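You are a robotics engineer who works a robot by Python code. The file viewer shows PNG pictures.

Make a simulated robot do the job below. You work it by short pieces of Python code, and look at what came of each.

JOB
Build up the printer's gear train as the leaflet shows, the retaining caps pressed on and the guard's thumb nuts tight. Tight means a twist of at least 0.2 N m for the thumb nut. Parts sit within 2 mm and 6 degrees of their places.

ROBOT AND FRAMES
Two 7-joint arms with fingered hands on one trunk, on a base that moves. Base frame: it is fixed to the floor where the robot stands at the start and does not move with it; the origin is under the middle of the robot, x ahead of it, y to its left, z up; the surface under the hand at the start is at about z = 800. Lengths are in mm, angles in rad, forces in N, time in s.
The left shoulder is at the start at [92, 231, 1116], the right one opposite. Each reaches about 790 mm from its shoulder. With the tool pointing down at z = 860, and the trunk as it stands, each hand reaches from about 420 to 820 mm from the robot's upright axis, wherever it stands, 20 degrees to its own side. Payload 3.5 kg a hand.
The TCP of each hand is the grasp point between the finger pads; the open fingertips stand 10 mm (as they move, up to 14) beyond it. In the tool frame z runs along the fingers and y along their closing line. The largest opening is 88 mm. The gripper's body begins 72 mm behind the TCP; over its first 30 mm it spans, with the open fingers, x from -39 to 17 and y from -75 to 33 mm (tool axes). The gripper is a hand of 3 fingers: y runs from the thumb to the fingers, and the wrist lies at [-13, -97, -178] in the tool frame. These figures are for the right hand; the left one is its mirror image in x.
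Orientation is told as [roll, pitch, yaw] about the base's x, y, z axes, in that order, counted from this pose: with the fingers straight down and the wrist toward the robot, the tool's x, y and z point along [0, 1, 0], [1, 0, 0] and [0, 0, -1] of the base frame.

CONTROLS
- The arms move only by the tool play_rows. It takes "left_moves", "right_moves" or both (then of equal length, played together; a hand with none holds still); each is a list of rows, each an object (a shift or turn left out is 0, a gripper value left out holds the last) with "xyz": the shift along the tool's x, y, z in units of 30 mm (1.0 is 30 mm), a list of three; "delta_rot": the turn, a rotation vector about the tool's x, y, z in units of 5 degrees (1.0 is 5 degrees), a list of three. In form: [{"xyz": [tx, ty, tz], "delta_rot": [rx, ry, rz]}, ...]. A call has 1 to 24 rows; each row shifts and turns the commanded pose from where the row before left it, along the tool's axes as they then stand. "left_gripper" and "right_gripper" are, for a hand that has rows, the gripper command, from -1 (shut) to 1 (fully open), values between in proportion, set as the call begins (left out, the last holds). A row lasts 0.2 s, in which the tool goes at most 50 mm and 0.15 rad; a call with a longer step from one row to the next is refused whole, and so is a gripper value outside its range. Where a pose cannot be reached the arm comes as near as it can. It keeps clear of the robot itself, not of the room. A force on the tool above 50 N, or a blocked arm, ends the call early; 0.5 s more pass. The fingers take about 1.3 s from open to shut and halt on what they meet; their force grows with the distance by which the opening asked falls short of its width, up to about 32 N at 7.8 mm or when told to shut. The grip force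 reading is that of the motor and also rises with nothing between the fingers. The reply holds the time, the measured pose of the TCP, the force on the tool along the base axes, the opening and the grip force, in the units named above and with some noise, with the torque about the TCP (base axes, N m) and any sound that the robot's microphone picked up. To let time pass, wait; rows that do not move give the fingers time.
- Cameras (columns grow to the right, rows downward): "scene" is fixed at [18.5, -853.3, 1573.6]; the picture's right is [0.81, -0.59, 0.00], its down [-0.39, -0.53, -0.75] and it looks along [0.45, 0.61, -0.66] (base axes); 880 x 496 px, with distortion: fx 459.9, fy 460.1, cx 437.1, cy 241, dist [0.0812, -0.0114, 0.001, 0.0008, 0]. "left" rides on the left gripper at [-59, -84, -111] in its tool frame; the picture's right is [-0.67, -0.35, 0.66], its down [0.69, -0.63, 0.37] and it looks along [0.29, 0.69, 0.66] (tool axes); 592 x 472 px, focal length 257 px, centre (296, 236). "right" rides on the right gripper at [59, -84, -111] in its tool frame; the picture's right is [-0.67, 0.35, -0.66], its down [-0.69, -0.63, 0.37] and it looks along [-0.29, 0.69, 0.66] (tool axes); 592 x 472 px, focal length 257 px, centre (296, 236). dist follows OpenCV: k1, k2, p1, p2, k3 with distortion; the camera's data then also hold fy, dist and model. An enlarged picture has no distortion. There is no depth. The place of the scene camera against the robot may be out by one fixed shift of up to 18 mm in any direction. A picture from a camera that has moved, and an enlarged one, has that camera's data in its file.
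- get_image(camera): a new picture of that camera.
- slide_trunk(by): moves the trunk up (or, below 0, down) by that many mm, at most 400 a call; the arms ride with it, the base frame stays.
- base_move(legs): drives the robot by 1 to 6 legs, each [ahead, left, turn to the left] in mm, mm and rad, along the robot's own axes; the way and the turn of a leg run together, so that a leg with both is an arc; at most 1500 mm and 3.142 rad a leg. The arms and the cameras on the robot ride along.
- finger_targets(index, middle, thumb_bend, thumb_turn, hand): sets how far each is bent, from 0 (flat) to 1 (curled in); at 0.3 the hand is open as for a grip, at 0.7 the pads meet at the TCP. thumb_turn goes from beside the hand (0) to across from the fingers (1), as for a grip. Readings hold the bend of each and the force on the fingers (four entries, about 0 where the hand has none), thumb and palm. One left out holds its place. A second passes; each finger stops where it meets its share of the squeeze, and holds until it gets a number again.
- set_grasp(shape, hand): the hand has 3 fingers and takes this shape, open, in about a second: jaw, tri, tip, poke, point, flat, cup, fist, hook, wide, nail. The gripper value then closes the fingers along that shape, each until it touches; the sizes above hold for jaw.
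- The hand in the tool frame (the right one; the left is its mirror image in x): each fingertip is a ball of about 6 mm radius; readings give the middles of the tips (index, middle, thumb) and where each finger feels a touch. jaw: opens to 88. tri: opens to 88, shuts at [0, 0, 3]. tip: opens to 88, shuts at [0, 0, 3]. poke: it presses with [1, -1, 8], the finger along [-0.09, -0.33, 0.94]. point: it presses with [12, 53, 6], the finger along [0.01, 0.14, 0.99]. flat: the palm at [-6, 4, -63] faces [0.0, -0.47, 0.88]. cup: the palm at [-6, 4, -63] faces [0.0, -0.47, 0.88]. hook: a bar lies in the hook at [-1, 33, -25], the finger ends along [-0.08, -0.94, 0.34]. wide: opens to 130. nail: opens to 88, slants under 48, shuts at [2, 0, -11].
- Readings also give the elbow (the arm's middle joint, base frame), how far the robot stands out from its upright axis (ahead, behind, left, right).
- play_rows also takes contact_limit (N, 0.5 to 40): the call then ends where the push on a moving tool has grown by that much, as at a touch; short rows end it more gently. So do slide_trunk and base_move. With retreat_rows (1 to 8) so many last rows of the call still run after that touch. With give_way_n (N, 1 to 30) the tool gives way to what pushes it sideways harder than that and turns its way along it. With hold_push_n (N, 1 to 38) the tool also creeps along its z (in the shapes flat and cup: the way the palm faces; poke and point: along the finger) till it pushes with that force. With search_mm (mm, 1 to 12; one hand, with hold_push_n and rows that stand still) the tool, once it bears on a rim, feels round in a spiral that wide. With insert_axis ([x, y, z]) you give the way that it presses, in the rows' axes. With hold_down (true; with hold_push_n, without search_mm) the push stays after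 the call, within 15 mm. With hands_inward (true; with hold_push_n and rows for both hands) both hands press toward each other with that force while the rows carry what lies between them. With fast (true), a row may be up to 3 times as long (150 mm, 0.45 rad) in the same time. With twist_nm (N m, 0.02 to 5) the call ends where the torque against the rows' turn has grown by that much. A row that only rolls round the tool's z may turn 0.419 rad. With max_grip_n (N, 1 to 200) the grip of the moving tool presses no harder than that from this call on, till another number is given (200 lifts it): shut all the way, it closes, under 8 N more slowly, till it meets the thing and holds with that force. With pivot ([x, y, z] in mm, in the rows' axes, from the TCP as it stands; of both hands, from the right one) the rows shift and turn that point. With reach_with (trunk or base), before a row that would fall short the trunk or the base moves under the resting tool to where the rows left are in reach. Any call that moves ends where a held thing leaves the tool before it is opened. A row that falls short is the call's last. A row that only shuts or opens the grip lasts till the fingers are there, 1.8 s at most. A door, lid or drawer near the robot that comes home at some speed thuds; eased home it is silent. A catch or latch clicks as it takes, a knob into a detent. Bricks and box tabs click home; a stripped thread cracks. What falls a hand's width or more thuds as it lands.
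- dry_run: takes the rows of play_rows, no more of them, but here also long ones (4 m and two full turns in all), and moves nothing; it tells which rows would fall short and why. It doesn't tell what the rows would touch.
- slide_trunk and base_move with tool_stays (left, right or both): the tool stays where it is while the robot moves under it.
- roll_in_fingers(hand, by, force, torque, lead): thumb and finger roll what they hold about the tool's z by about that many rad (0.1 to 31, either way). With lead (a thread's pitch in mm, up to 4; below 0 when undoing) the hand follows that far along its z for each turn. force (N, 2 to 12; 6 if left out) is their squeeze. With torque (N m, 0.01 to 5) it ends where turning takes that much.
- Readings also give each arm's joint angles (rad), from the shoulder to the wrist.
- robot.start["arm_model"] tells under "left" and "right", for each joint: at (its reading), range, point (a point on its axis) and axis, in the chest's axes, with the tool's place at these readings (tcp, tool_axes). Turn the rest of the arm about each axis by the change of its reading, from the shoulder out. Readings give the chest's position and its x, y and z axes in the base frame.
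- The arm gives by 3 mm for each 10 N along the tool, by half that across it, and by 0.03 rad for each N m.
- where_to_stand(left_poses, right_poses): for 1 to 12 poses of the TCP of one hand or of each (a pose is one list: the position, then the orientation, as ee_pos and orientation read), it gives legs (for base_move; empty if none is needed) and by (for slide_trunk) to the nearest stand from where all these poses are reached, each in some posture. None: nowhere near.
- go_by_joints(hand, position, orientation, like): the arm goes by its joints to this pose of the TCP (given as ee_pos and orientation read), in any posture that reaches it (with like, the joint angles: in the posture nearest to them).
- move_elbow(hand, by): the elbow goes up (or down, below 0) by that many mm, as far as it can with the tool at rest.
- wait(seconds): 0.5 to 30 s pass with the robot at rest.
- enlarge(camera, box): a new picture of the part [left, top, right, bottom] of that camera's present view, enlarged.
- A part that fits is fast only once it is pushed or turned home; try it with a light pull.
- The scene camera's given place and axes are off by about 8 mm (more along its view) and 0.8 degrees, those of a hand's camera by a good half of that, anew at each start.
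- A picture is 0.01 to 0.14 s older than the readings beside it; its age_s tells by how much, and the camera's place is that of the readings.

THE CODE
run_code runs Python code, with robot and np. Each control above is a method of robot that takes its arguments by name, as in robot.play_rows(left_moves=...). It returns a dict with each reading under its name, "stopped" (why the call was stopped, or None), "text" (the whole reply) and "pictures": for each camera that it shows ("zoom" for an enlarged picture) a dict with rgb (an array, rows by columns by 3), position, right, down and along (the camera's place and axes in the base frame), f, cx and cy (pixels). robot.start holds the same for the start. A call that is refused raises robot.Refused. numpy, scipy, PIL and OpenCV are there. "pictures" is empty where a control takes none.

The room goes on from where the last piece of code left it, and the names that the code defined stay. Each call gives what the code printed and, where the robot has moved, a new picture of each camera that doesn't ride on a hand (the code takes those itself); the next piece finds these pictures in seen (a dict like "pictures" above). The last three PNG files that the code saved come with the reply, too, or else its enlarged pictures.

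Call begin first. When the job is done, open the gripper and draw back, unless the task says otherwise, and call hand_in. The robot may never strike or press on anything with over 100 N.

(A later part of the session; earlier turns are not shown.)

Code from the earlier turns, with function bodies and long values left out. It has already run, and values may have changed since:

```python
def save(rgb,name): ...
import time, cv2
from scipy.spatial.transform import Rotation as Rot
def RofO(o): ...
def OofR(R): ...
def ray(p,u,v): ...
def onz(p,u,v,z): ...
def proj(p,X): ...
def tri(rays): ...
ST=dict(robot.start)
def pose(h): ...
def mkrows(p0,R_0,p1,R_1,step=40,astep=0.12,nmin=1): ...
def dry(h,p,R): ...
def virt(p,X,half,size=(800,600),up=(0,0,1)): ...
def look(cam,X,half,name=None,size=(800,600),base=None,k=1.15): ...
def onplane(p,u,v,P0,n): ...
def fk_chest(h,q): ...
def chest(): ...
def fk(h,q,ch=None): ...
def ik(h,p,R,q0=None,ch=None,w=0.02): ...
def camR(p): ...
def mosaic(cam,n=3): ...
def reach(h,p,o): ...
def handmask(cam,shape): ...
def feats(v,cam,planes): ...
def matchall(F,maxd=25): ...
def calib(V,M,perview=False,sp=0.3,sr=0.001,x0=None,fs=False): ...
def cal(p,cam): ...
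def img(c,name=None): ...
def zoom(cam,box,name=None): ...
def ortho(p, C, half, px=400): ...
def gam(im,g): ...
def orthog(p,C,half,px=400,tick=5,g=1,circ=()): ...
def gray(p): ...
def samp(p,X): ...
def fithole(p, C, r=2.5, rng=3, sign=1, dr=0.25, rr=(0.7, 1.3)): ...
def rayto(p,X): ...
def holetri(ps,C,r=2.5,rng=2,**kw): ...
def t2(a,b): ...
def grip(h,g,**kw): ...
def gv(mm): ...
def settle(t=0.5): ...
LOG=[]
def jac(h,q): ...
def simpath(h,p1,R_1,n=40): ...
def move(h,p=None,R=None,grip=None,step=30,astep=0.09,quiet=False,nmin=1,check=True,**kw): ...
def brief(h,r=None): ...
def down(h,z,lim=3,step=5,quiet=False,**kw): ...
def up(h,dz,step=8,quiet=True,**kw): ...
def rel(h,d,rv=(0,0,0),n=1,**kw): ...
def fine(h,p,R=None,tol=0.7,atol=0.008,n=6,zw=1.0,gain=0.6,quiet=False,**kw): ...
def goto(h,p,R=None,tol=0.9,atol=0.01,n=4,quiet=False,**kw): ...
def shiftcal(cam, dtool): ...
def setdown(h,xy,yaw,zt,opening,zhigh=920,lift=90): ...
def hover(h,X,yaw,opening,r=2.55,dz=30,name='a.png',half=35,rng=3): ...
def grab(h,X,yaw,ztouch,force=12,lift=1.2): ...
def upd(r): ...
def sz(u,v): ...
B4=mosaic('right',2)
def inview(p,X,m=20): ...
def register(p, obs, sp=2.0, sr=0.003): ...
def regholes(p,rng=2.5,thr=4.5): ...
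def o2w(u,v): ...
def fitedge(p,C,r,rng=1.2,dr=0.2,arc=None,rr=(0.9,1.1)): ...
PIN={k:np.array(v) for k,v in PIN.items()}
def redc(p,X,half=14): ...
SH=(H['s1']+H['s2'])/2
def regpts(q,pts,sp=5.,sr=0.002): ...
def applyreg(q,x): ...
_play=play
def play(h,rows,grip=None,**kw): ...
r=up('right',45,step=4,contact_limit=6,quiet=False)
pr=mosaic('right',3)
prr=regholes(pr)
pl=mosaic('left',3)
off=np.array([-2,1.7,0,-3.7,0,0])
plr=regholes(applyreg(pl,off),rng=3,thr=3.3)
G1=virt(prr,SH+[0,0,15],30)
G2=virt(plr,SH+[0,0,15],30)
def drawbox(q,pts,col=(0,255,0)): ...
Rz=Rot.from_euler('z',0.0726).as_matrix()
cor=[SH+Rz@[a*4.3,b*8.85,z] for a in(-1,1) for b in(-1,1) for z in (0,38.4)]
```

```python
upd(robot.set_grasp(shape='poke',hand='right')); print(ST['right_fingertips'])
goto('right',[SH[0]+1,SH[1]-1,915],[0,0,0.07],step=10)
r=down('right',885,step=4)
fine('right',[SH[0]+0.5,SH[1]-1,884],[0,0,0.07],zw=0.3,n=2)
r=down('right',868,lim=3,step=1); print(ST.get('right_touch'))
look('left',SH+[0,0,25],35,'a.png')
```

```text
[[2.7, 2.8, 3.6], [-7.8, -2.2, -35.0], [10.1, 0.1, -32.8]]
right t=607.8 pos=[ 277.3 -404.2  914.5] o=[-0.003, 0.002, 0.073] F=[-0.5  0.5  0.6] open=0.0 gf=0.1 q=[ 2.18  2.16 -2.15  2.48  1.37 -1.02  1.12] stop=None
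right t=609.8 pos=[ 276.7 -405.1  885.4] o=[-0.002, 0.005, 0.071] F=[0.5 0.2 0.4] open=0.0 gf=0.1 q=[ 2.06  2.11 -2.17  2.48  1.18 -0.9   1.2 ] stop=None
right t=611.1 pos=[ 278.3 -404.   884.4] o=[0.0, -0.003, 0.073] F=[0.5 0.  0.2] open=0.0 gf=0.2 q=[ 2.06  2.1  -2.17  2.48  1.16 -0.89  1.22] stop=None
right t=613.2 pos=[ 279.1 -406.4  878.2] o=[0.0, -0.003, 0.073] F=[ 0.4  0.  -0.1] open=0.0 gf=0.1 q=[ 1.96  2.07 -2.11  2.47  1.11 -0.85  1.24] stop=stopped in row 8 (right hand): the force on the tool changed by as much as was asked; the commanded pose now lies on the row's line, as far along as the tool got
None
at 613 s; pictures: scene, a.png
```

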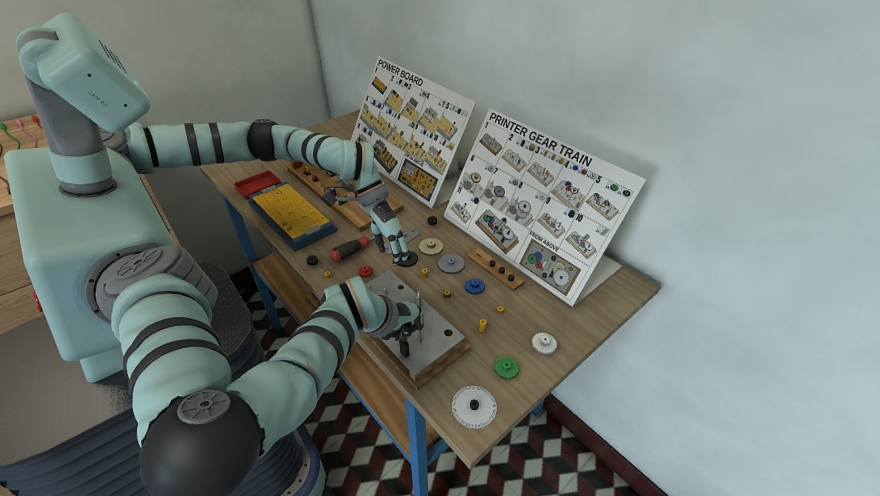

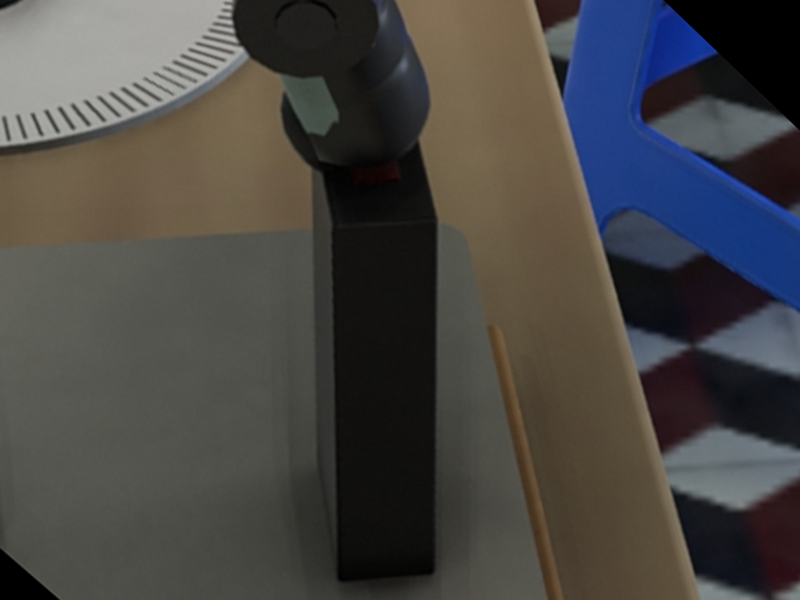

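```python
q0=look('left',SH+[0,0,10],20)
rel('right',(0,0,2)); rel('right',(-2.5,0,0)); brief('right')
r=rel('right',(0,0,-14),n=14,contact_limit=18); brief('right'); print(ST.get('right_touch'),ST['right_finger forces'],ST['right_fingertips'])
q1=look('left',SH+[0,0,25],35,'a.png')
up('right',12,step=3); settle()
q2=look('left',SH+[0,0,10],20)
save(np.hstack([q0['rgb'][:,200:600],q2['rgb'][:,200:600]]),'b.png')
```

```text
right t=614.3 pos=[ 275.4 -404.1  879.9] o=[0.0, -0.003, 0.073] F=[-0.5  0.2  0.5] open=0.0 gf=0.1 q=[ 1.96  2.09 -2.1   2.48  1.11 -0.85  1.24] stop=None
right t=616.8 pos=[ 275.  -403.8  878.6] o=[0.001, -0.011, 0.072] F=[-1.2 -1.4  2.7] open=0.0 gf=0.2 q=[ 1.95  2.08 -2.11  2.48  1.09 -0.84  1.26] stop=stopped in row 10 (right hand): the force on the tool changed by as much as was asked; the commanded pose now lies on the row's line, as far along as the tool got
[[3.5, 2.7, 9.0], None, None] [2.7, 0.0, 0.0, 0.0, 0.0, 0.0] [[1.9, 0.2, 2.1], [-8.2, -2.7, -38.8], [4.5, -3.5, -33.9]]
at 619 s; pictures: scene, a.png, b.png
```

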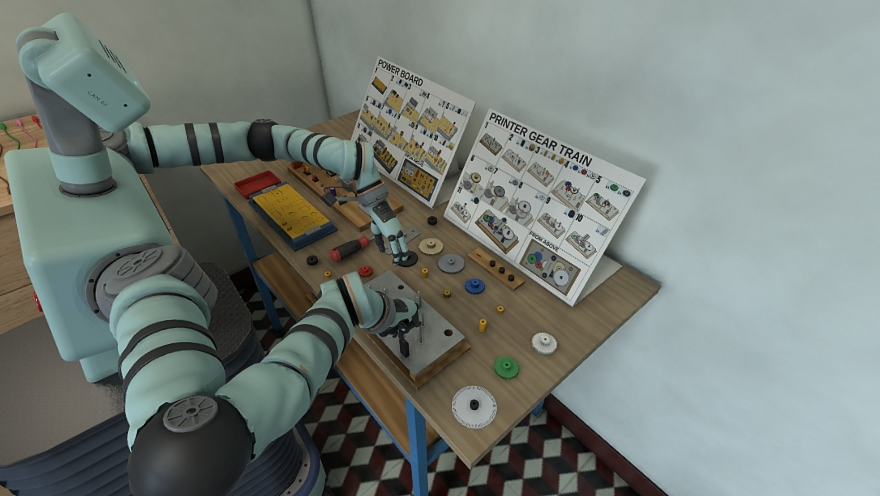

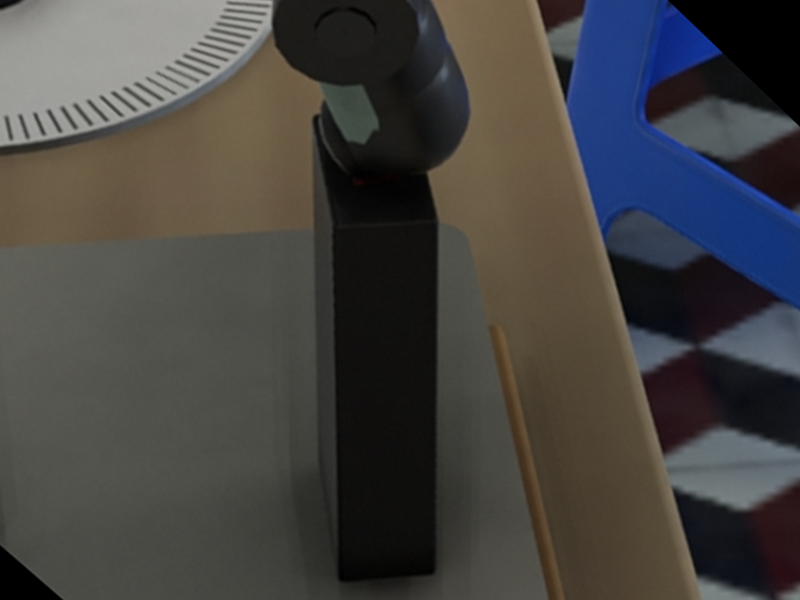

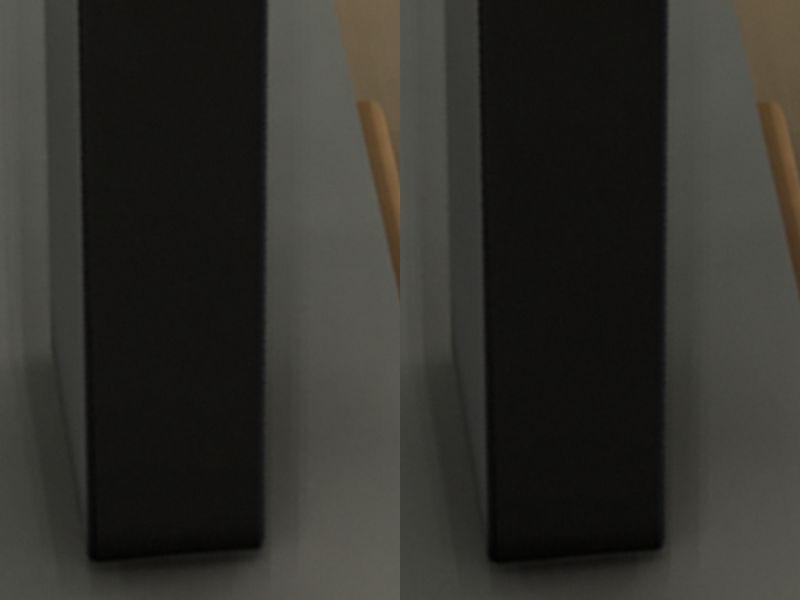

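```python
up('right',50,step=10)
move('left',[375,-165,915],[0,0,-1.45],step=10)
upd(robot.set_grasp(shape='tri',hand='right')); grip('right',gv(26))
move('right',[320,-330,935],[0,0,0.2],step=15)
def trow(h,d,n=1,rv=(0,0,0),**kw): return play(h,[{'xyz':(np.array(d,float)/30/n).tolist(),'delta_rot':(np.array(rv,float)/np.radians(5)/n).tolist()}]*n,**kw)
for i in range(4):
    trow('right',(0,0,-10),4); a=ST['right_ee_pos'],ST['right_orientation']; trow('right',(0,0,10),4); print(a,ST['right_ee_pos'],ST['right_orientation'])
for i in range(10):
    trow('right',(0,0,1)); print(ST['right_ee_pos'],ST['right_orientation'],ST['right_joint angles'])
for i in range(8):
    trow('right',(0,0,0),1,rv=(0,0,0.006)); print(ST['right_ee_pos'],ST['right_orientation'])
```

```text
left t=621.9 pos=[ 375.1 -163.5  914.8] o=[-0.001, -0.002, -1.446] F=[-0.4 -0.3  0.2] open=36.5 gf=0.0 q=[ 1.53  0.45 -1.    1.52  1.81 -1.35  0.25] stop=None
right t=626.6 pos=[ 320.4 -330.2  937.3] o=[0.002, -0.003, 0.202] F=[0.4 0.1 0.2] open=25.5 gf=0.0 q=[ 1.99  1.83 -1.84  2.44  1.41 -1.01  1.29] stop=None
([320.2, -329.4, 945.8], [0.002, -0.003, 0.202]) [319.4, -330.8, 936.4] [0.002, -0.003, 0.202]
([319.7, -329.2, 945.4], [0.002, -0.003, 0.202]) [321.2, -330.4, 937.0] [0.002, -0.003, 0.202]
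([318.9, -331.9, 946.9], [0.002, -0.003, 0.202]) [320.3, -330.4, 937.0] [0.002, -0.003, 0.202]
([320.8, -330.7, 946.8], [0.002, -0.003, 0.202]) [320.2, -331.1, 937.0] [0.002, -0.001, 0.202]
[320.1, -331.1, 935.8] [0.002, -0.003, 0.202] [1.958, 1.834, -1.805, 2.436, 1.414, -1.007, 1.283]
[320.7, -330.2, 935.4] [0.002, -0.003, 0.202] [1.957, 1.834, -1.806, 2.435, 1.41, -1.005, 1.283]
[320.0, -330.6, 932.2] [0.004, -0.003, 0.202] [1.951, 1.834, -1.808, 2.436, 1.401, -1.002, 1.286]
[318.9, -330.1, 931.9] [0.002, -0.003, 0.202] [1.948, 1.831, -1.808, 2.44, 1.391, -1.002, 1.295]
[320.7, -330.4, 931.4] [0.002, -0.003, 0.202] [1.946, 1.831, -1.81, 2.438, 1.388, -0.998, 1.293]
[320.2, -331.2, 931.2] [0.002, -0.003, 0.202] [1.943, 1.831, -1.81, 2.44, 1.382, -0.997, 1.297]
[320.0, -331.2, 929.3] [0.002, -0.003, 0.202] [1.941, 1.831, -1.812, 2.44, 1.379, -0.995, 1.297]
[319.4, -329.7, 928.1] [0.002, -0.001, 0.202] [1.937, 1.826, -1.812, 2.438, 1.372, -0.991, 1.302]
[319.4, -329.7, 928.1] [0.002, -0.003, 0.202] [1.937, 1.826, -1.812, 2.438, 1.372, -0.991, 1.302]
[320.5, -330.3, 925.2] [0.002, -0.003, 0.202] [1.932, 1.824, -1.813, 2.438, 1.361, -0.988, 1.306]
[320.1, -330.6, 927.4] [0.004, -0.001, 0.192]
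[320.1, -330.7, 927.4] [0.004, -0.001, 0.192]
[319.9, -330.5, 925.9] [0.003, -0.001, 0.187]
[320.1, -330.5, 926.3] [0.007, -0.001, 0.176]
[320.0, -330.8, 926.1] [0.005, 0.001, 0.177]
[319.5, -330.8, 926.3] [0.007, 0.0, 0.168]
[320.5, -330.0, 925.5] [0.007, 0.001, 0.16]
[320.5, -329.8, 925.6] [0.007, 0.0, 0.16]
at 645 s; pictures: scene
```

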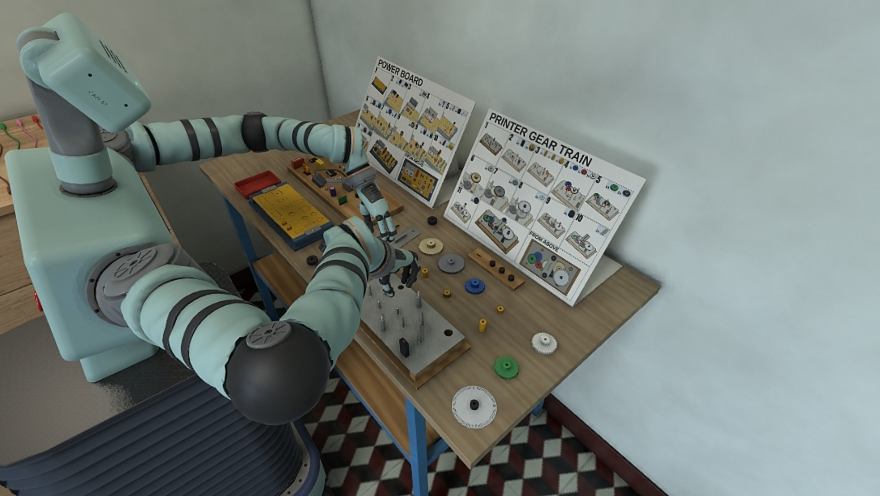

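```python
CM={}
def resetcmd(h=None):
    for k in ([h] if h else ['left','right']):
        p,R=pose(k); CM[k]=dict(p=p,R=R,n=1,m=1)
resetcmd()
def cmd(h):
    c=CM[h]; p,R=pose(h)
    if np.linalg.norm(c['p']-p)>6 or np.linalg.norm(Rot.from_matrix(R.T@c['R']).as_rotvec())>0.05:
        print('  (cmd reset)',c['p']-p); resetcmd(h); c=CM[h]
    return c['p'].copy(),c['R'].copy()
def play(h,rows,grip=None,**kw):
    p,R=cmd(h); p0=p.copy(); R_0=R.copy(); c=CM[h]
    r=_play(h,rows,grip,**kw)
    for l in r['text'].split('\n'):
        if l.startswith('heard'): print('   >>',l)
    for w in rows:
        p=p+R@(30*np.array(w.get('xyz',[0,0,0]))); R=R@Rot.from_rotvec(np.radians(5)*np.array(w.get('delta_rot',[0,0,0]))).as_matrix()
    pm,Rm=pose(h); L=np.linalg.norm(p-p0); A=np.linalg.norm(Rot.from_matrix(R_0.T@R).as_rotvec())
    if any(k in kw for k in('hold_push_n','give_way_n','reach_with','twist_nm','pivot')): resetcmd(h)
    elif r['stopped']:
        if L>1e-6 and A<0.02: d=(p-p0)/L; c['p']=p0+d*((pm-p0)@d); c['R']=R
        else: resetcmd(h)
    else:
        c['p'],c['R']=p,R
        free=np.linalg.norm(ST[h+'_wrist_force'])<2.0
        if free and L>1.5: c['n']=min(c['n']+1,8); c['p']=p+(pm-p)/c['n']
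        if free and A>0.01: c['m']=min(c['m']+1,8); c['R']=R@Rot.from_rotvec(Rot.from_matrix(R.T@Rm).as_rotvec()/c['m']).as_matrix()
    return r
def asR(R):
    R=np.array(R,float); return RofO(R) if R.shape==(3,) else R
def move(h,p=None,R=None,grip=None,step=30,astep=0.09,quiet=False,nmin=1,check=True,**kw):
    p0,R_0=cmd(h)
    p=p0 if p is None else np.array(p,float); R=R_0 if R is None else asR(R)
    ang=np.linalg.norm(Rot.from_matrix(R_0.T@R).as_rotvec())
    if ang<0.002: R=R_0
    if np.linalg.norm(p-p0)>12 or ang>0.1:
        L,q6,mg,qe=simpath(h,p,R); nmin=max(nmin,min(72,int(np.ceil(L/0.09))))
        if q6<0.5: print('  wrist near straight',round(q6,2))
        if check and 'reach_with' not in kw:
            t=dry(h,p,R)['text']
            if 'every row is in reach' not in t: raise RuntimeError('not in reach: '+t)
    rows=mkrows(p0,R_0,p,R,step,astep,nmin)
    for i in range(0,len(rows),24):
        r=play(h,rows[i:i+24],grip,**kw)
        if r['stopped']: break
    if not quiet: brief(h)
    e=np.linalg.norm(pose(h)[0]-p)
    if e>5 and not r['stopped']: print('  !! off by',round(e,1))
    return r
def brief(h,r=None):
    r=r or ST; s=r.get('stopped'); s=s and s[:75]
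    print(f"{h} pos={np.array(r[h+'_ee_pos'])} cmd={CM[h]['p'].round(1)} o={np.array(r[h+'_orientation']).round(3).tolist()} F={np.array(r[h+'_wrist_force'])} open={r[h+'_opening']} gf={r[h+'_grasp_force']} q={np.array(r[h+'_joint angles']).round(1)} stop={s}")
def down(h,z,lim=3,step=5,quiet=False,xy=None,**kw):
    p0,R_0=cmd(h); xy=p0[:2] if xy is None else xy
    return move(h,[xy[0],xy[1],z],R_0,step=step,contact_limit=lim,quiet=quiet,check=False,**kw)
def up(h,dz,step=8,quiet=True,**kw):
    p0,R_0=cmd(h); return move(h,p0+[0,0,dz],R_0,step=step,quiet=quiet,check=False,**kw)
def rel(h,d,rv=(0,0,0),n=1,**kw):
    R=cmd(h)[1]
    return play(h,mkrows(np.zeros(3),R,np.array(d,float),Rot.from_rotvec(np.array(rv,float)).as_matrix()@R,step=1e3,astep=10,nmin=n),**kw)
def hover(h,X,yaw,opening,r=2.55,dz=30,name='a.png',half=35,rng=3,zhigh=930):
    if opening: grip(h,gv(opening))
    move(h,[X[0],X[1],zhigh],[0,0,yaw],quiet=True)
    move(h,[X[0],X[1],min(zhigh-5,X[2]+dz+25)],[0,0,yaw],step=12,quiet=True)
    rr=down(h,X[2]+dz,quiet=True,xy=X); assert not rr['stopped']; settle()
    q=look(h,X,half,name); f=fithole(q['raw'],X,r,rng) if r else None; print('hover',pose(h)[0],f)
    return f,q
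def grab(h,X,yaw,ztouch,force=12,lift=1.0,off=(0,0)):
    XY=np.array(X[:2])+(RofO([0,0,yaw])@[off[0],off[1],0])[:2]
    r=move(h,[XY[0],XY[1],cmd(h)[0][2]-2],[0,0,yaw],quiet=True)
    r=down(h,ztouch+6,step=3,quiet=True,xy=XY); assert not r['stopped'],r['stopped']
    r=down(h,ztouch-6,lim=2,step=1); print(ST.get(h+'_touch'))
    assert r['stopped'] and abs(pose(h)[0][2]-ztouch)<4,'touch height unexpected'
    if lift: rel(h,(0,0,lift))
    grip(h,-1,max_grip_n=force); settle(); brief(h); print(ST[h+'_fingertips'],ST.get(h+'_touch'),ST[h+'_finger forces'])
ZT=798.3
XP=onz(B4,*proj(B4,[450,-313,800]),ZT+10); 
f,q=hover('right',[450.5,-315,ZT+10],0.2,26,r=1.6,half=20,rng=5)
```

```text
hover [ 451.3 -315.9  838.4] (array([ 448.95, -314.75,  808.3 ]), np.float64(1.79), np.float32(7.015879))
at 650 s; pictures: scene, a.png
```

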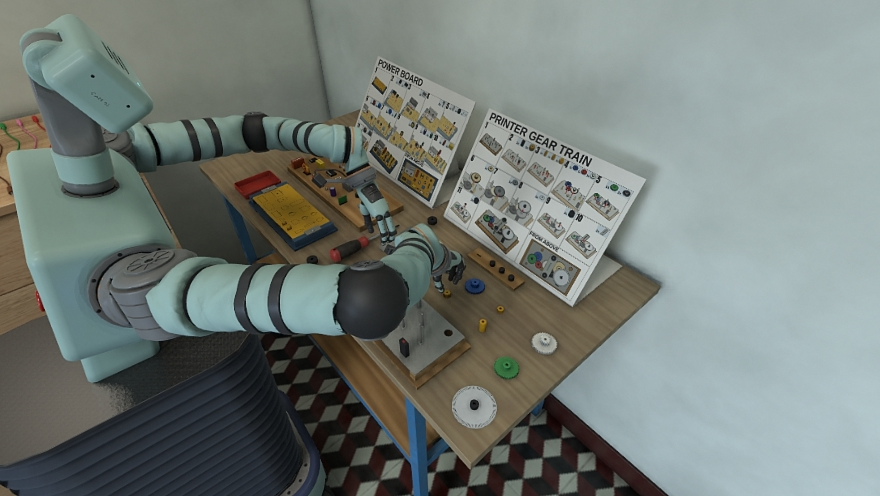

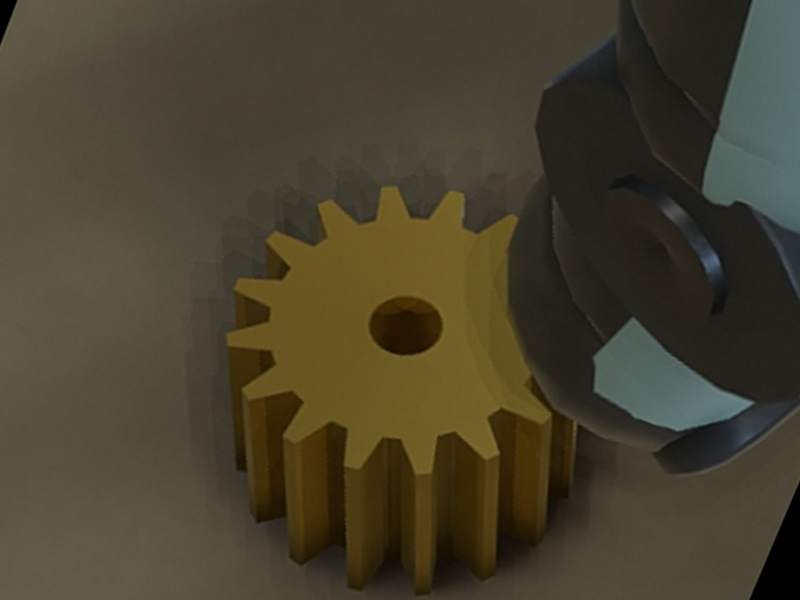

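```python
X=f[0]
grab('right',X,0.2,810.5,force=16,lift=1.0)
def inhand(h,ztop,r,name=None,half=20,rng=3.5):
    # ztop: height of the top face over the TCP (vision frame)
    settle(); p,R=pose(h); q=look(h,p+[0,0,ztop],half,name)
    f=fithole(q['raw'],p+[0,0,ztop],r,rng); o=R.T@(f[0]-p); print('in hand',o,round(f[1],2),round(float(f[2]),1)); return o,q
ZG=pose('right')[0][2]; ztop=ZT+10-ZG; print(ZG,ztop)
o,q=inhand('right',ztop,1.78,'a.png')
up('right',20,step=4)
o,q=inhand('right',ztop,1.78,'b.png')
```

```text
right pos=[ 449.2 -315.8  811.6] cmd=[ 449.  -314.8  811.6] o=[-0.004, -0.002, 0.193] F=[ 0.1 -0.2  0.2] open=26.2 gf=0.0 q=[ 1.7  1.3 -1.9  1.9  1.1 -0.7  1.4] stop=stopped in row 9 (right hand): the force on the tool changed by as much as 
None
right pos=[ 450.1 -316.5  811.8] cmd=[ 449.  -314.8  812.6] o=[-0.004, -0.002, 0.193] F=[-0.1 -0.3  0.7] open=6.4 gf=16.1 q=[ 1.7  1.3 -1.9  1.9  1.1 -0.7  1.4] stop=None
[[7.2, 8.4, 3.2], [-8.7, 8.6, 3.0], [0.4, -9.2, 2.4]] [[4.9, 6.4, 2.6], [-5.6, 5.0, 2.8], [1.4, -5.3, 1.7]] [6.7, 7.3, 0.0, 0.0, 14.0, 0.1]
811.8 -3.5
in hand [0.   3.71 3.51] 1.2 3.6
in hand [0.  0.3 3.5] 1.38 4.7
at 659 s; pictures: scene, a.png, b.png
```

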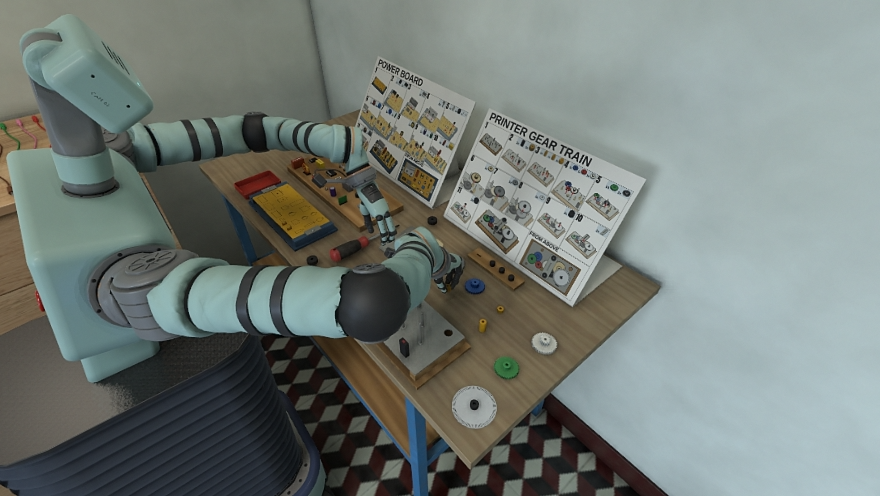

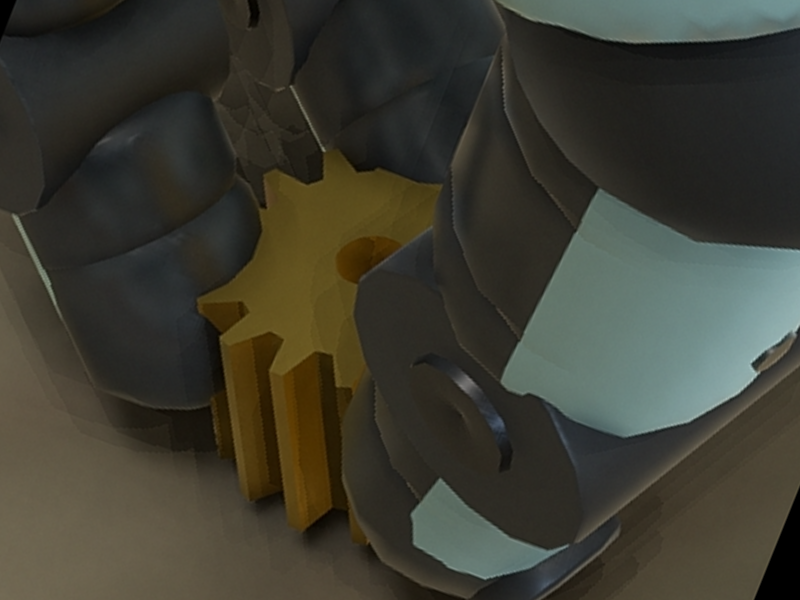

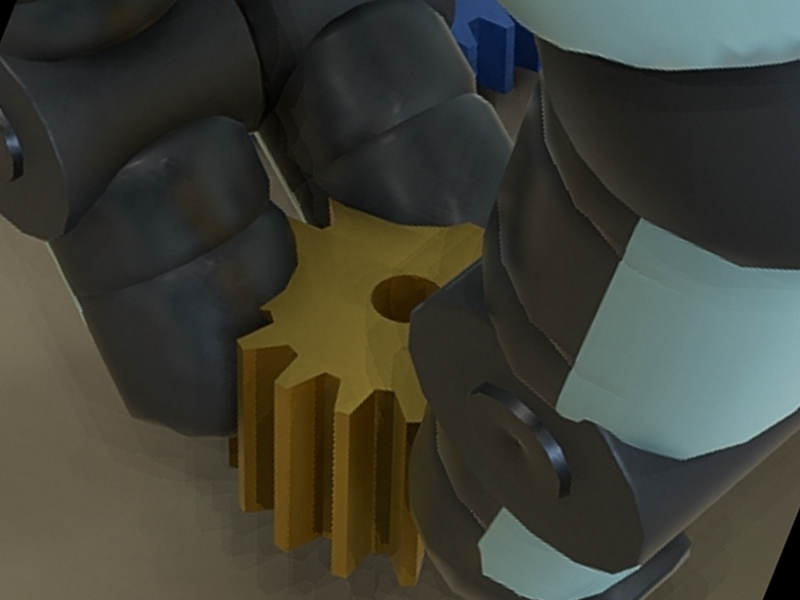

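```python
def over(h,T,yaw,z,off=(0,0),zhigh=930,O=None):
    R=RofO([0,0,yaw] if O is None else O); XY=np.array(T[:2])-(R@[off[0],off[1],0])[:2]
    p0=cmd(h)[0]
    if p0[2]<zhigh-5: up(h,zhigh-p0[2],step=15)
    move(h,[XY[0],XY[1],zhigh],R,quiet=True,step=25)
    if z<zhigh-30: move(h,[XY[0],XY[1],max(z+15,905)],R,quiet=True,step=10)
    r=down(h,z,lim=2,step=4,xy=XY); settle(); return r
M=PIN['motor']
over('right',M,0.2,858,(-0.25,-0.15))
F2=look('right',M+[0,0,0],28,'b.png')
F1=look('left',M+[0,0,3],28,'a.png')
```

```text
right pos=[ 292.9 -299.3  856.6] cmd=[ 292.5 -299.7  857.8] o=[-0.003, 0.003, 0.193] F=[-0.4 -0.5  0.1] open=6.5 gf=16.2 q=[ 0.5  1.3 -0.4  2.5  1.3 -1.5  1.4] stop=None
at 669 s; pictures: scene, b.png, a.png
```

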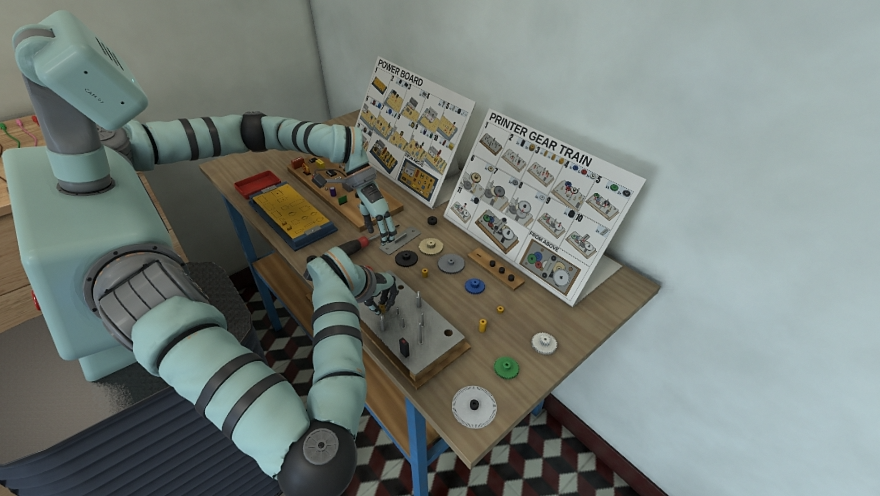

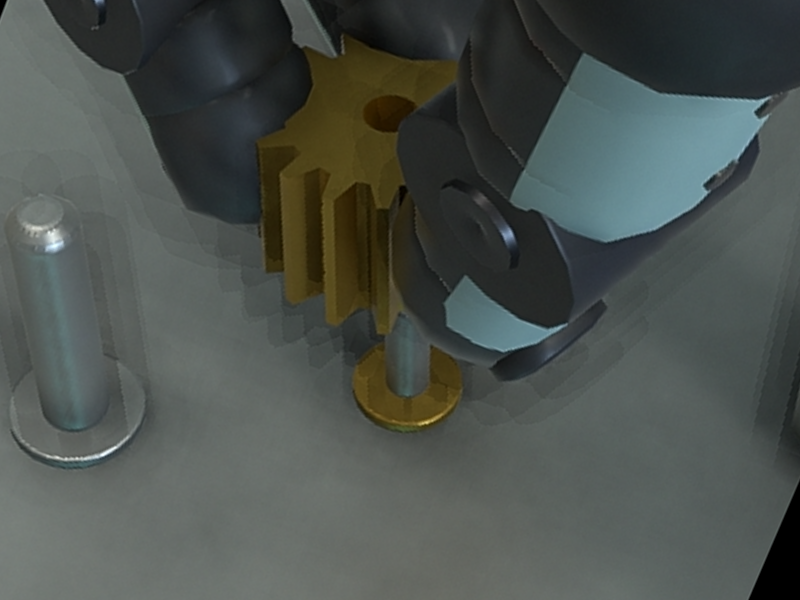

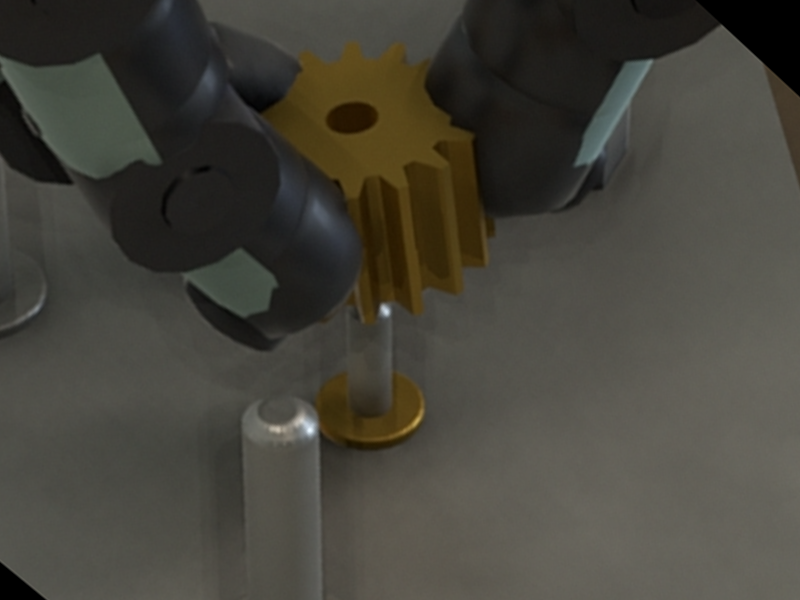

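```python
print(ST['right_elbow'],ST['right_fingertips'],ST.get('right_touch'))
for l in LOG[-8:]: print(l['time'],l['right_ee_pos'],l['right_elbow'],l['right_joint angles'])
F2=look('right',M+[0,0,5],18,'b.png')
F1=look('left',M+[2,-2,5],18,'a.png')
```

```text
[47.4, -576.1, 1016.0] [[6.8, 7.8, 3.0], [-6.6, 8.1, 3.1], [0.0, -10.4, 1.5]] [[4.3, 6.5, 3.6], [-4.5, 5.3, 4.0], [-0.5, -6.0, 2.4]]
657.5 [450.1, -316.5, 811.8] [173.5, -508.3, 1140.8] [1.709, 1.323, -1.873, 1.885, 1.065, -0.705, 1.384]
658.9 [450.7, -315.8, 831.0] [165.7, -513.1, 1154.8] [1.758, 1.347, -1.876, 1.904, 1.141, -0.726, 1.339]
659.4 [450.8, -315.7, 830.7] [165.7, -513.1, 1154.8] [1.758, 1.347, -1.876, 1.902, 1.141, -0.726, 1.339]
661.3 [450.0, -313.0, 927.8] [144.6, -518.2, 1200.8] [1.948, 1.433, -1.847, 1.934, 1.492, -0.864, 1.145]
664.7 [292.4, -298.4, 927.9] [62.7, -577.4, 1067.7] [0.632, 1.471, -0.267, 2.522, 1.564, -1.607, 1.48]
665.6 [295.0, -300.6, 903.6] [58.5, -575.1, 1051.8] [0.572, 1.428, -0.3, 2.515, 1.461, -1.583, 1.461]
668.4 [292.9, -299.3, 856.6] [42.8, -570.2, 1012.4] [0.461, 1.34, -0.367, 2.494, 1.255, -1.531, 1.415]
668.9 [292.9, -299.3, 856.8] [47.4, -576.1, 1016.0] [0.461, 1.34, -0.365, 2.494, 1.255, -1.531, 1.415]
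at 669 s; pictures: b.png, a.png
```

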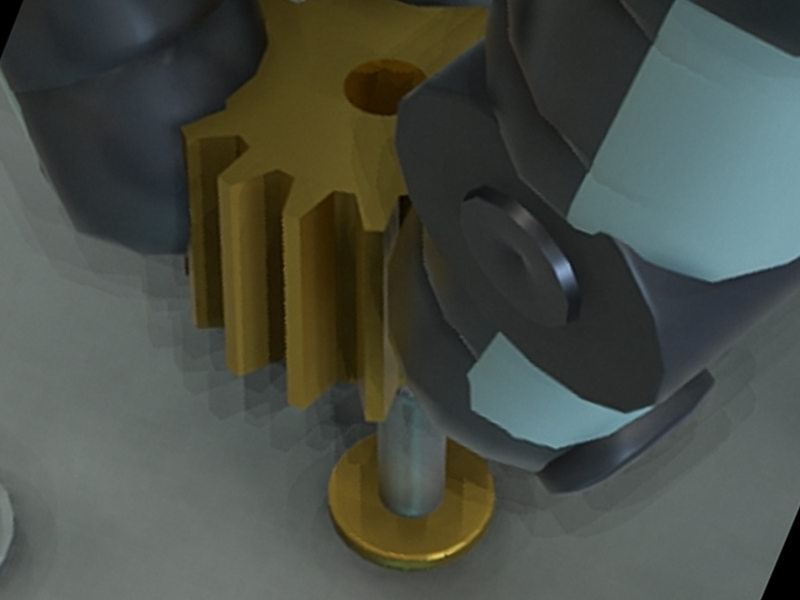

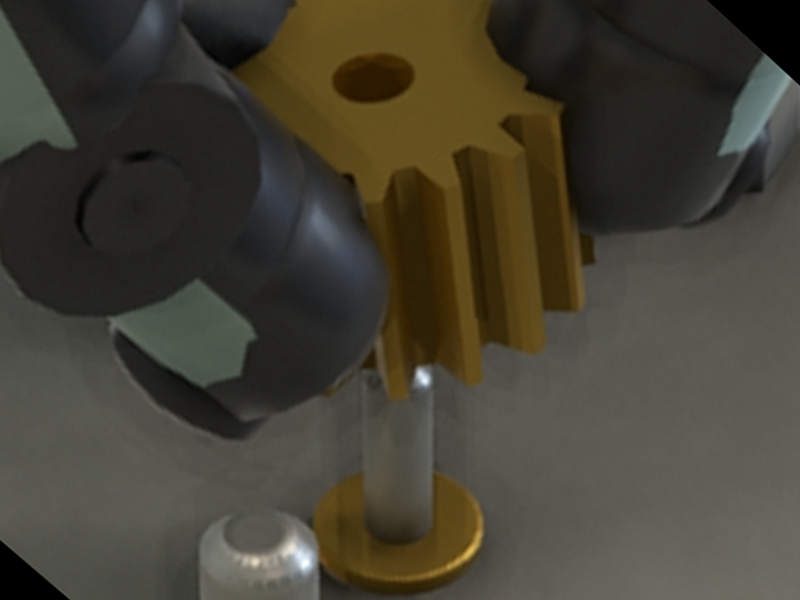

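```python
def axisdir(edges):
    N=[]
    for q,a,b in edges:
        n=np.cross(ray(q,*a)[1],ray(q,*b)[1]); N.append(n/np.linalg.norm(n))
    d=np.linalg.svd(np.array(N))[2][-1]; return d*np.sign(d[2])
MC=np.array([M[0],M[1],827.6])
F1r=regpts(F1,[(MC,(398,527)),(PIN['red'],(256,530))]); F2r=regpts(F2,[(MC,(412,495))],sp=1)
print(F1r['reg'],F1r['rms'],F2r['reg'])
ax=axisdir([(F1r,(459,184),(482,378)),(F1r,(524,150),(544,346)),(F1r,(563,105),(585,305)),(F2r,(284,215),(290,403)),(F2r,(218,178),(229,370)),(F2r,(183,127),(196,324)),(F2r,(363,230),(366,420))])
top,e=tri([ray(F1r,373.5,77.5),ray(F2r,387,87)]); print(ax,top,e,'bottom',top-10.3*ax,M,pose('right')[0])
```

```text
[-2.29  0.38 -3.99 -2.75  0.06  0.5 ] 0.4081945476129647 [ 0.06  0.54 -0.09  0.27  0.    0.19]
[ 0.1  -0.03  0.99] [ 293.65 -299.16  854.69] [0.3545454971031257, 0.3545454971030505] bottom [ 292.65 -298.82  844.45] [ 292.4 -300.   837.5] [ 292.9 -299.3  856.8]
at 669 s; pictures: none, as the robot has not moved
```

```python
def upright(h,ax,bottom,T,z):
    # turn so that ax is vertical and put 'bottom' over T; returns the TCP target
    p,R=pose(h); dR=Rot.from_rotvec(np.cross(ax,[0,0,1])).as_matrix(); o=dR@(p-bottom)
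    P=np.array([T[0]+o[0],T[1]+o[1],z]); move(h,P,dR@R,step=3,astep=0.04); return P,o
P_,o=upright('right',ax,top-10.3*ax,M,855)
r=down('right',837,lim=3,step=0.8); settle()
F2=look('right',M+[0,0,0],22,'b.png')
F1=look('left',M+[2,-2,0],22,'a.png')
```

```text
right pos=[ 292.5 -299.   856.7] cmd=[ 291.6 -299.9  855.2] o=[-0.044, -0.066, 0.196] F=[0.  0.2 1. ] open=6.7 gf=16.3 q=[ 0.3  0.9 -0.1  2.5  1.2 -1.9  1.3] stop=None
right pos=[ 291.6 -301.5  840.6] cmd=[ 291.6 -299.9  840.6] o=[-0.046, -0.065, 0.194] F=[ 1.9 -2.2  1.4] open=6.6 gf=15.6 q=[ 0.2  0.9 -0.1  2.5  1.1 -1.8  1.2] stop=stopped in row 20 (right hand): the force on the tool changed by as much as
at 675 s; pictures: scene, b.png, a.png
```

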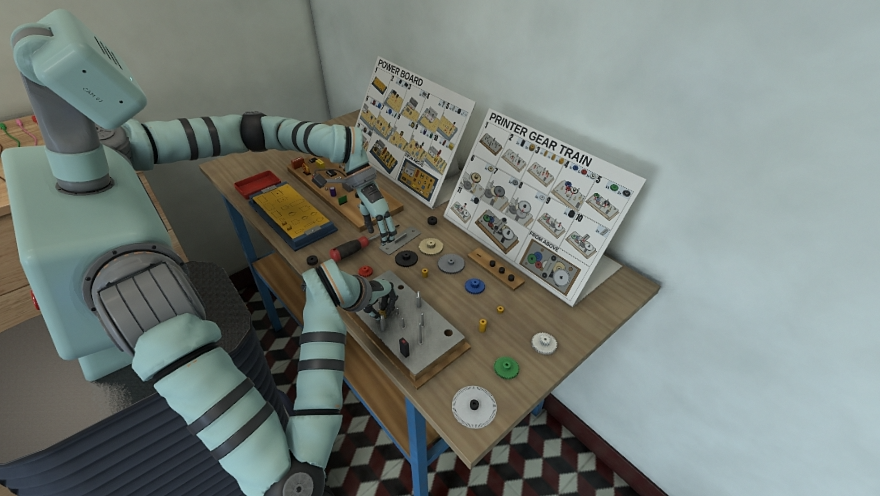

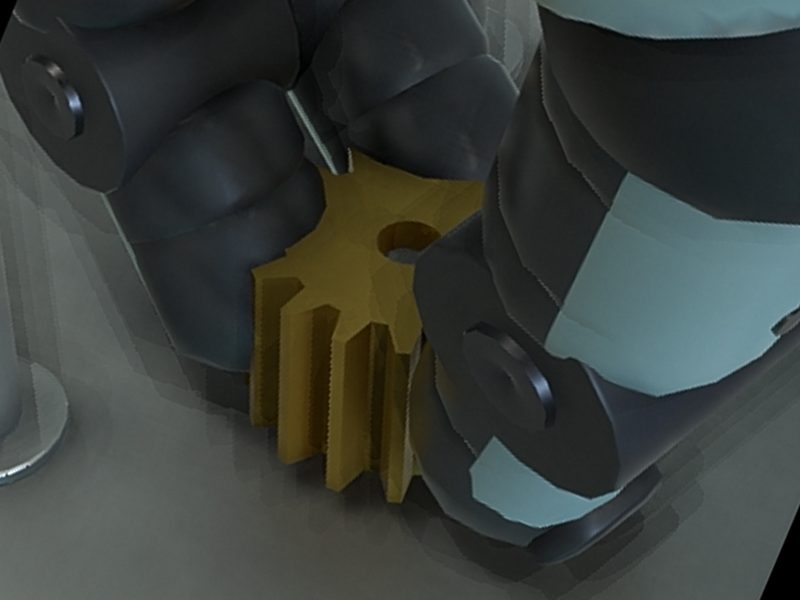

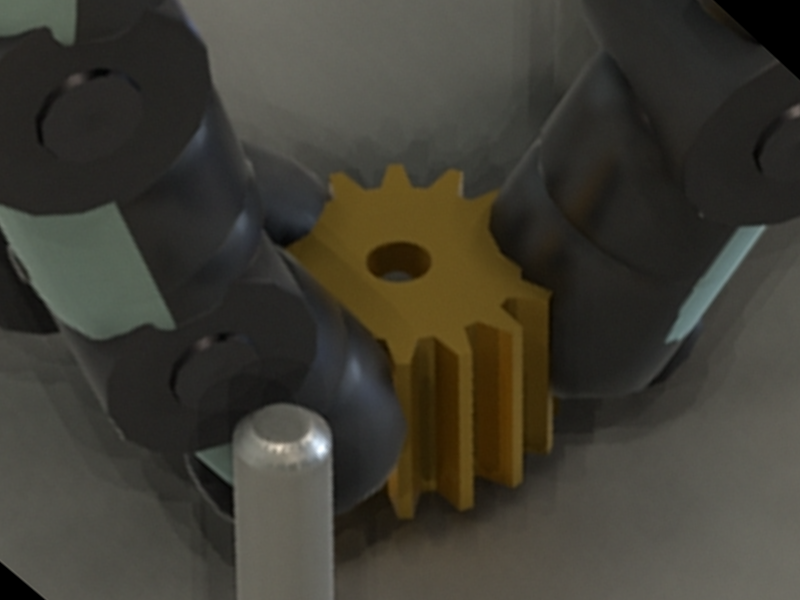

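```python
r=rel('right',(0,0,-6),n=8,contact_limit=12); brief('right'); print(ST.get('right_touch'))
grip('right',gv(20)); settle(); brief('right')
up('right',40,step=4,contact_limit=6); settle(); print(ST['right_elbow'])
F2=look('right',M+[0,0,-3],16,'b.png')
F1=look('left',M+[2,-2,0],22,'a.png')
```

```text
>> heard: snap
right pos=[ 291.4 -301.7  840.5] cmd=[ 291.6 -299.9  840.5] o=[-0.046, -0.065, 0.196] F=[ 0.8 -0.3  2.8] open=7.3 gf=15.5 q=[ 0.2  0.9 -0.1  2.5  1.1 -1.8  1.2] stop=stopped in row 8 (right hand): the force on the tool changed by as much as 
[[6.0, 7.1, 2.8], [-4.2, 6.2, 6.6], [-0.1, -5.9, 3.3]]
right pos=[ 292.6 -301.9  842. ] cmd=[ 291.6 -299.9  840.5] o=[-0.044, -0.062, 0.191] F=[0.8 1.3 4.5] open=22.3 gf=0.1 q=[ 0.3  0.9 -0.1  2.5  1.2 -1.8  1.2] stop=None
  !! off by 14.0
[27.2, -480.0, 860.4]
at 682 s; pictures: scene, b.png, a.png
```

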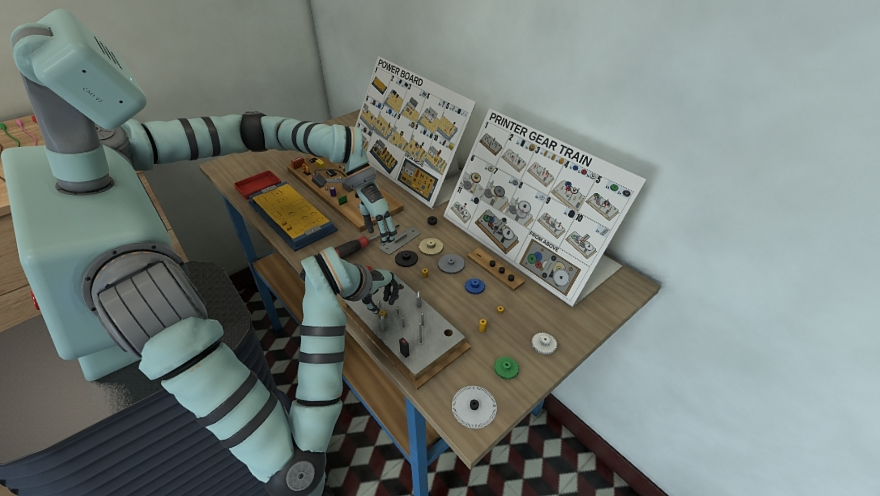

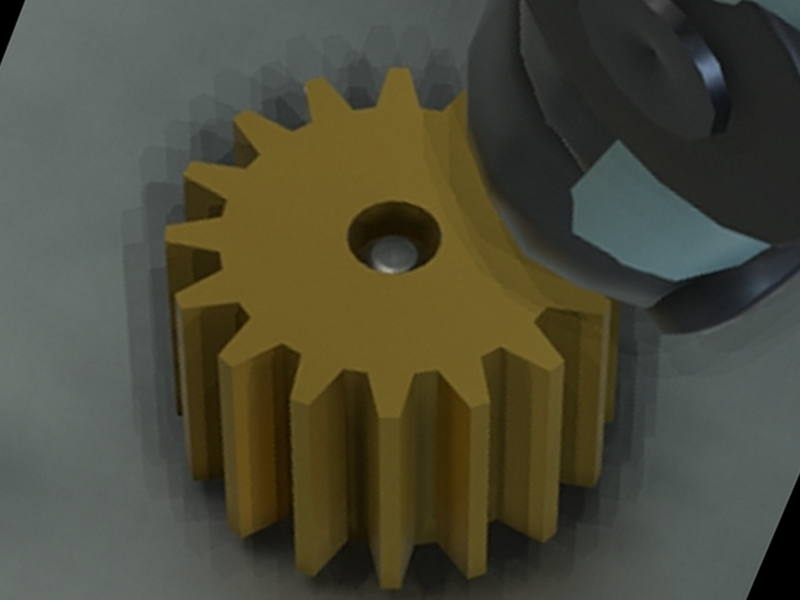

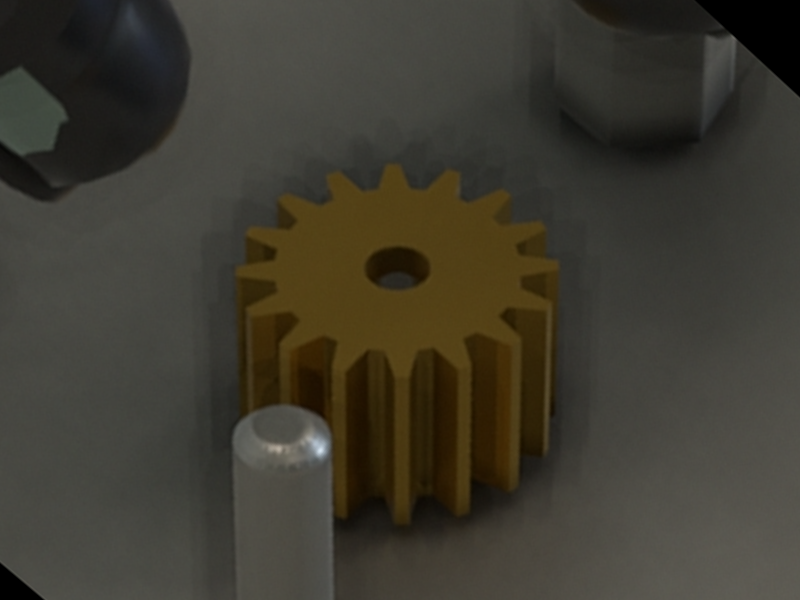

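```python
brief('right')
r=upd(robot.slide_trunk(by=60)); resetcmd(); print(r['stopped'],ST['chest position']); brief('right'); brief('left')
r=upd(robot.base_move(legs=[[-40,0,0]],tool_stays='both')); resetcmd(); print(r['stopped'],ST['robot x, y, heading']); brief('right')
move('right',[340,-330,950],[0,0,0.2],step=15)
r=upd(robot.move_elbow(hand='right',by=250)); resetcmd('right'); brief('right'); print(ST['right_elbow'])
```

```text
right pos=[ 294.5 -302.1  867. ] cmd=[ 291.9 -300.2  878.8] o=[-0.043, -0.061, 0.191] F=[0.1 0.  0.2] open=20.6 gf=0.0 q=[ 0.3  0.7  0.   2.5  1.3 -2.1  1.2] stop=None
None [-106.2, -51.7, 1157.3]
right pos=[ 294.6 -300.9  926. ] cmd=[ 294.6 -300.9  926. ] o=[-0.044, -0.061, 0.193] F=[ 0.4  0.2 -1. ] open=20.6 gf=0.1 q=[ 0.4  1.2 -0.4  2.4  1.2 -1.6  1.3] stop=None
left pos=[ 375.5 -163.2  973.6] cmd=[ 375.5 -163.2  973.6] o=[0.003, -0.003, -1.444] F=[ 0.2 -0.8  0.5] open=36.5 gf=0.0 q=[ 1.5  0.4 -1.   1.4  1.8 -1.3  0.1] stop=None
None [-161.3, -50.4, -0.003]
right pos=[ 293.1 -302.5  927.6] cmd=[ 293.1 -302.5  927.6] o=[-0.043, -0.058, 0.192] F=[-0.2 -1.1 -1. ] open=20.6 gf=0.0 q=[ 0.5  1.1 -0.4  2.3  1.2 -1.6  1.3] stop=None
right pos=[ 339.2 -330.8  950.8] cmd=[ 339.6 -330.4  950.4] o=[0.006, 0.0, 0.198] F=[0.4 0.7 0.7] open=20.6 gf=0.0 q=[ 0.6  1.2 -0.4  2.1  1.4 -1.6  1.1] stop=None
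right pos=[ 339.9 -329.7  950.5] cmd=[ 339.9 -329.7  950.5] o=[0.001, 0.0, 0.202] F=[ 0.2  0.3 -0.1] open=20.6 gf=0.1 q=[ 2.2  1.4 -2.4  2.1  1.1 -0.6  1.4] stop=None
[66.8, -509.2, 1305.5]
at 688 s; pictures: scene
```

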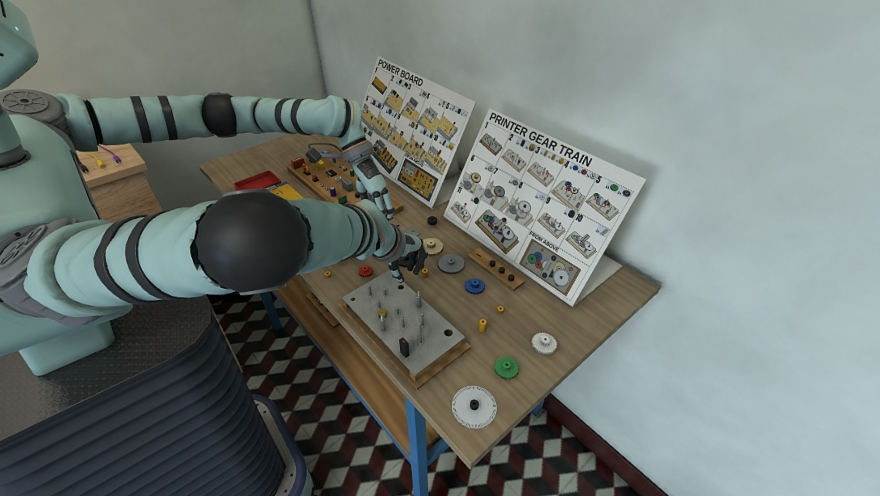

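```python
r=upd(robot.move_elbow(hand='right',by=-130)); 
r=upd(robot.slide_trunk(by=-55,tool_stays='both')); resetcmd(); print(ST['chest position'],ST['right_elbow']); brief('right'); brief('left')
for n,P_,yaw in [('green pin',[303,-234,840],0.3),('red pin',[299,-277,840],0.3),('short2',[271,-101,811],0.6),('short',[515,-420,811],0),('tall',[450,-437,820],0),('white',[525,-538,817],-0.2),('cream',[520,-165,817],0.3),('gray',[521,-243,817],0.2),('disc',[325,-555,815],0),('cap',[597,-368,820],0)]:
    print(n,dry('right',P_,[0,0,yaw])['text'].split('\n')[0][:140],simpath('right',np.array(P_),RofO([0,0,yaw]))[1].round(2))
```

```text
[-125.7, -52.2, 1099.9] [43.0, -564.6, 1149.6]
right pos=[ 339.9 -328.8  950.1] cmd=[ 339.9 -328.8  950.1] o=[0.001, -0.001, 0.202] F=[-0.3  0.1 -0.7] open=20.6 gf=0.0 q=[ 1.2  1.6 -1.   2.2  1.6 -1.2  1.2] stop=None
left pos=[ 372.9 -164.   976.3] cmd=[ 372.9 -164.   976.3] o=[0.003, -0.003, -1.444] F=[0.  0.5 0.3] open=36.5 gf=0.1 q=[ 1.6  0.4 -0.9  1.3  2.  -1.4  0.1] stop=None
green pin every row is in reach 1.2
red pin every row is in reach 1.15
short2 every row is in reach 1.2
short every row is in reach 0.93
tall every row is in reach 0.9
white every row is in reach 0.89
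cream right hand would fall short: row 4, 5 (row 4: the arm would meet the other arm; short by 27.0 mm and 0.017 rad; the last pose is in reach wi 1.1
gray every row is in reach 1.08
disc every row is in reach 0.41
cap every row is in reach 0.95
at 692 s; pictures: scene
```

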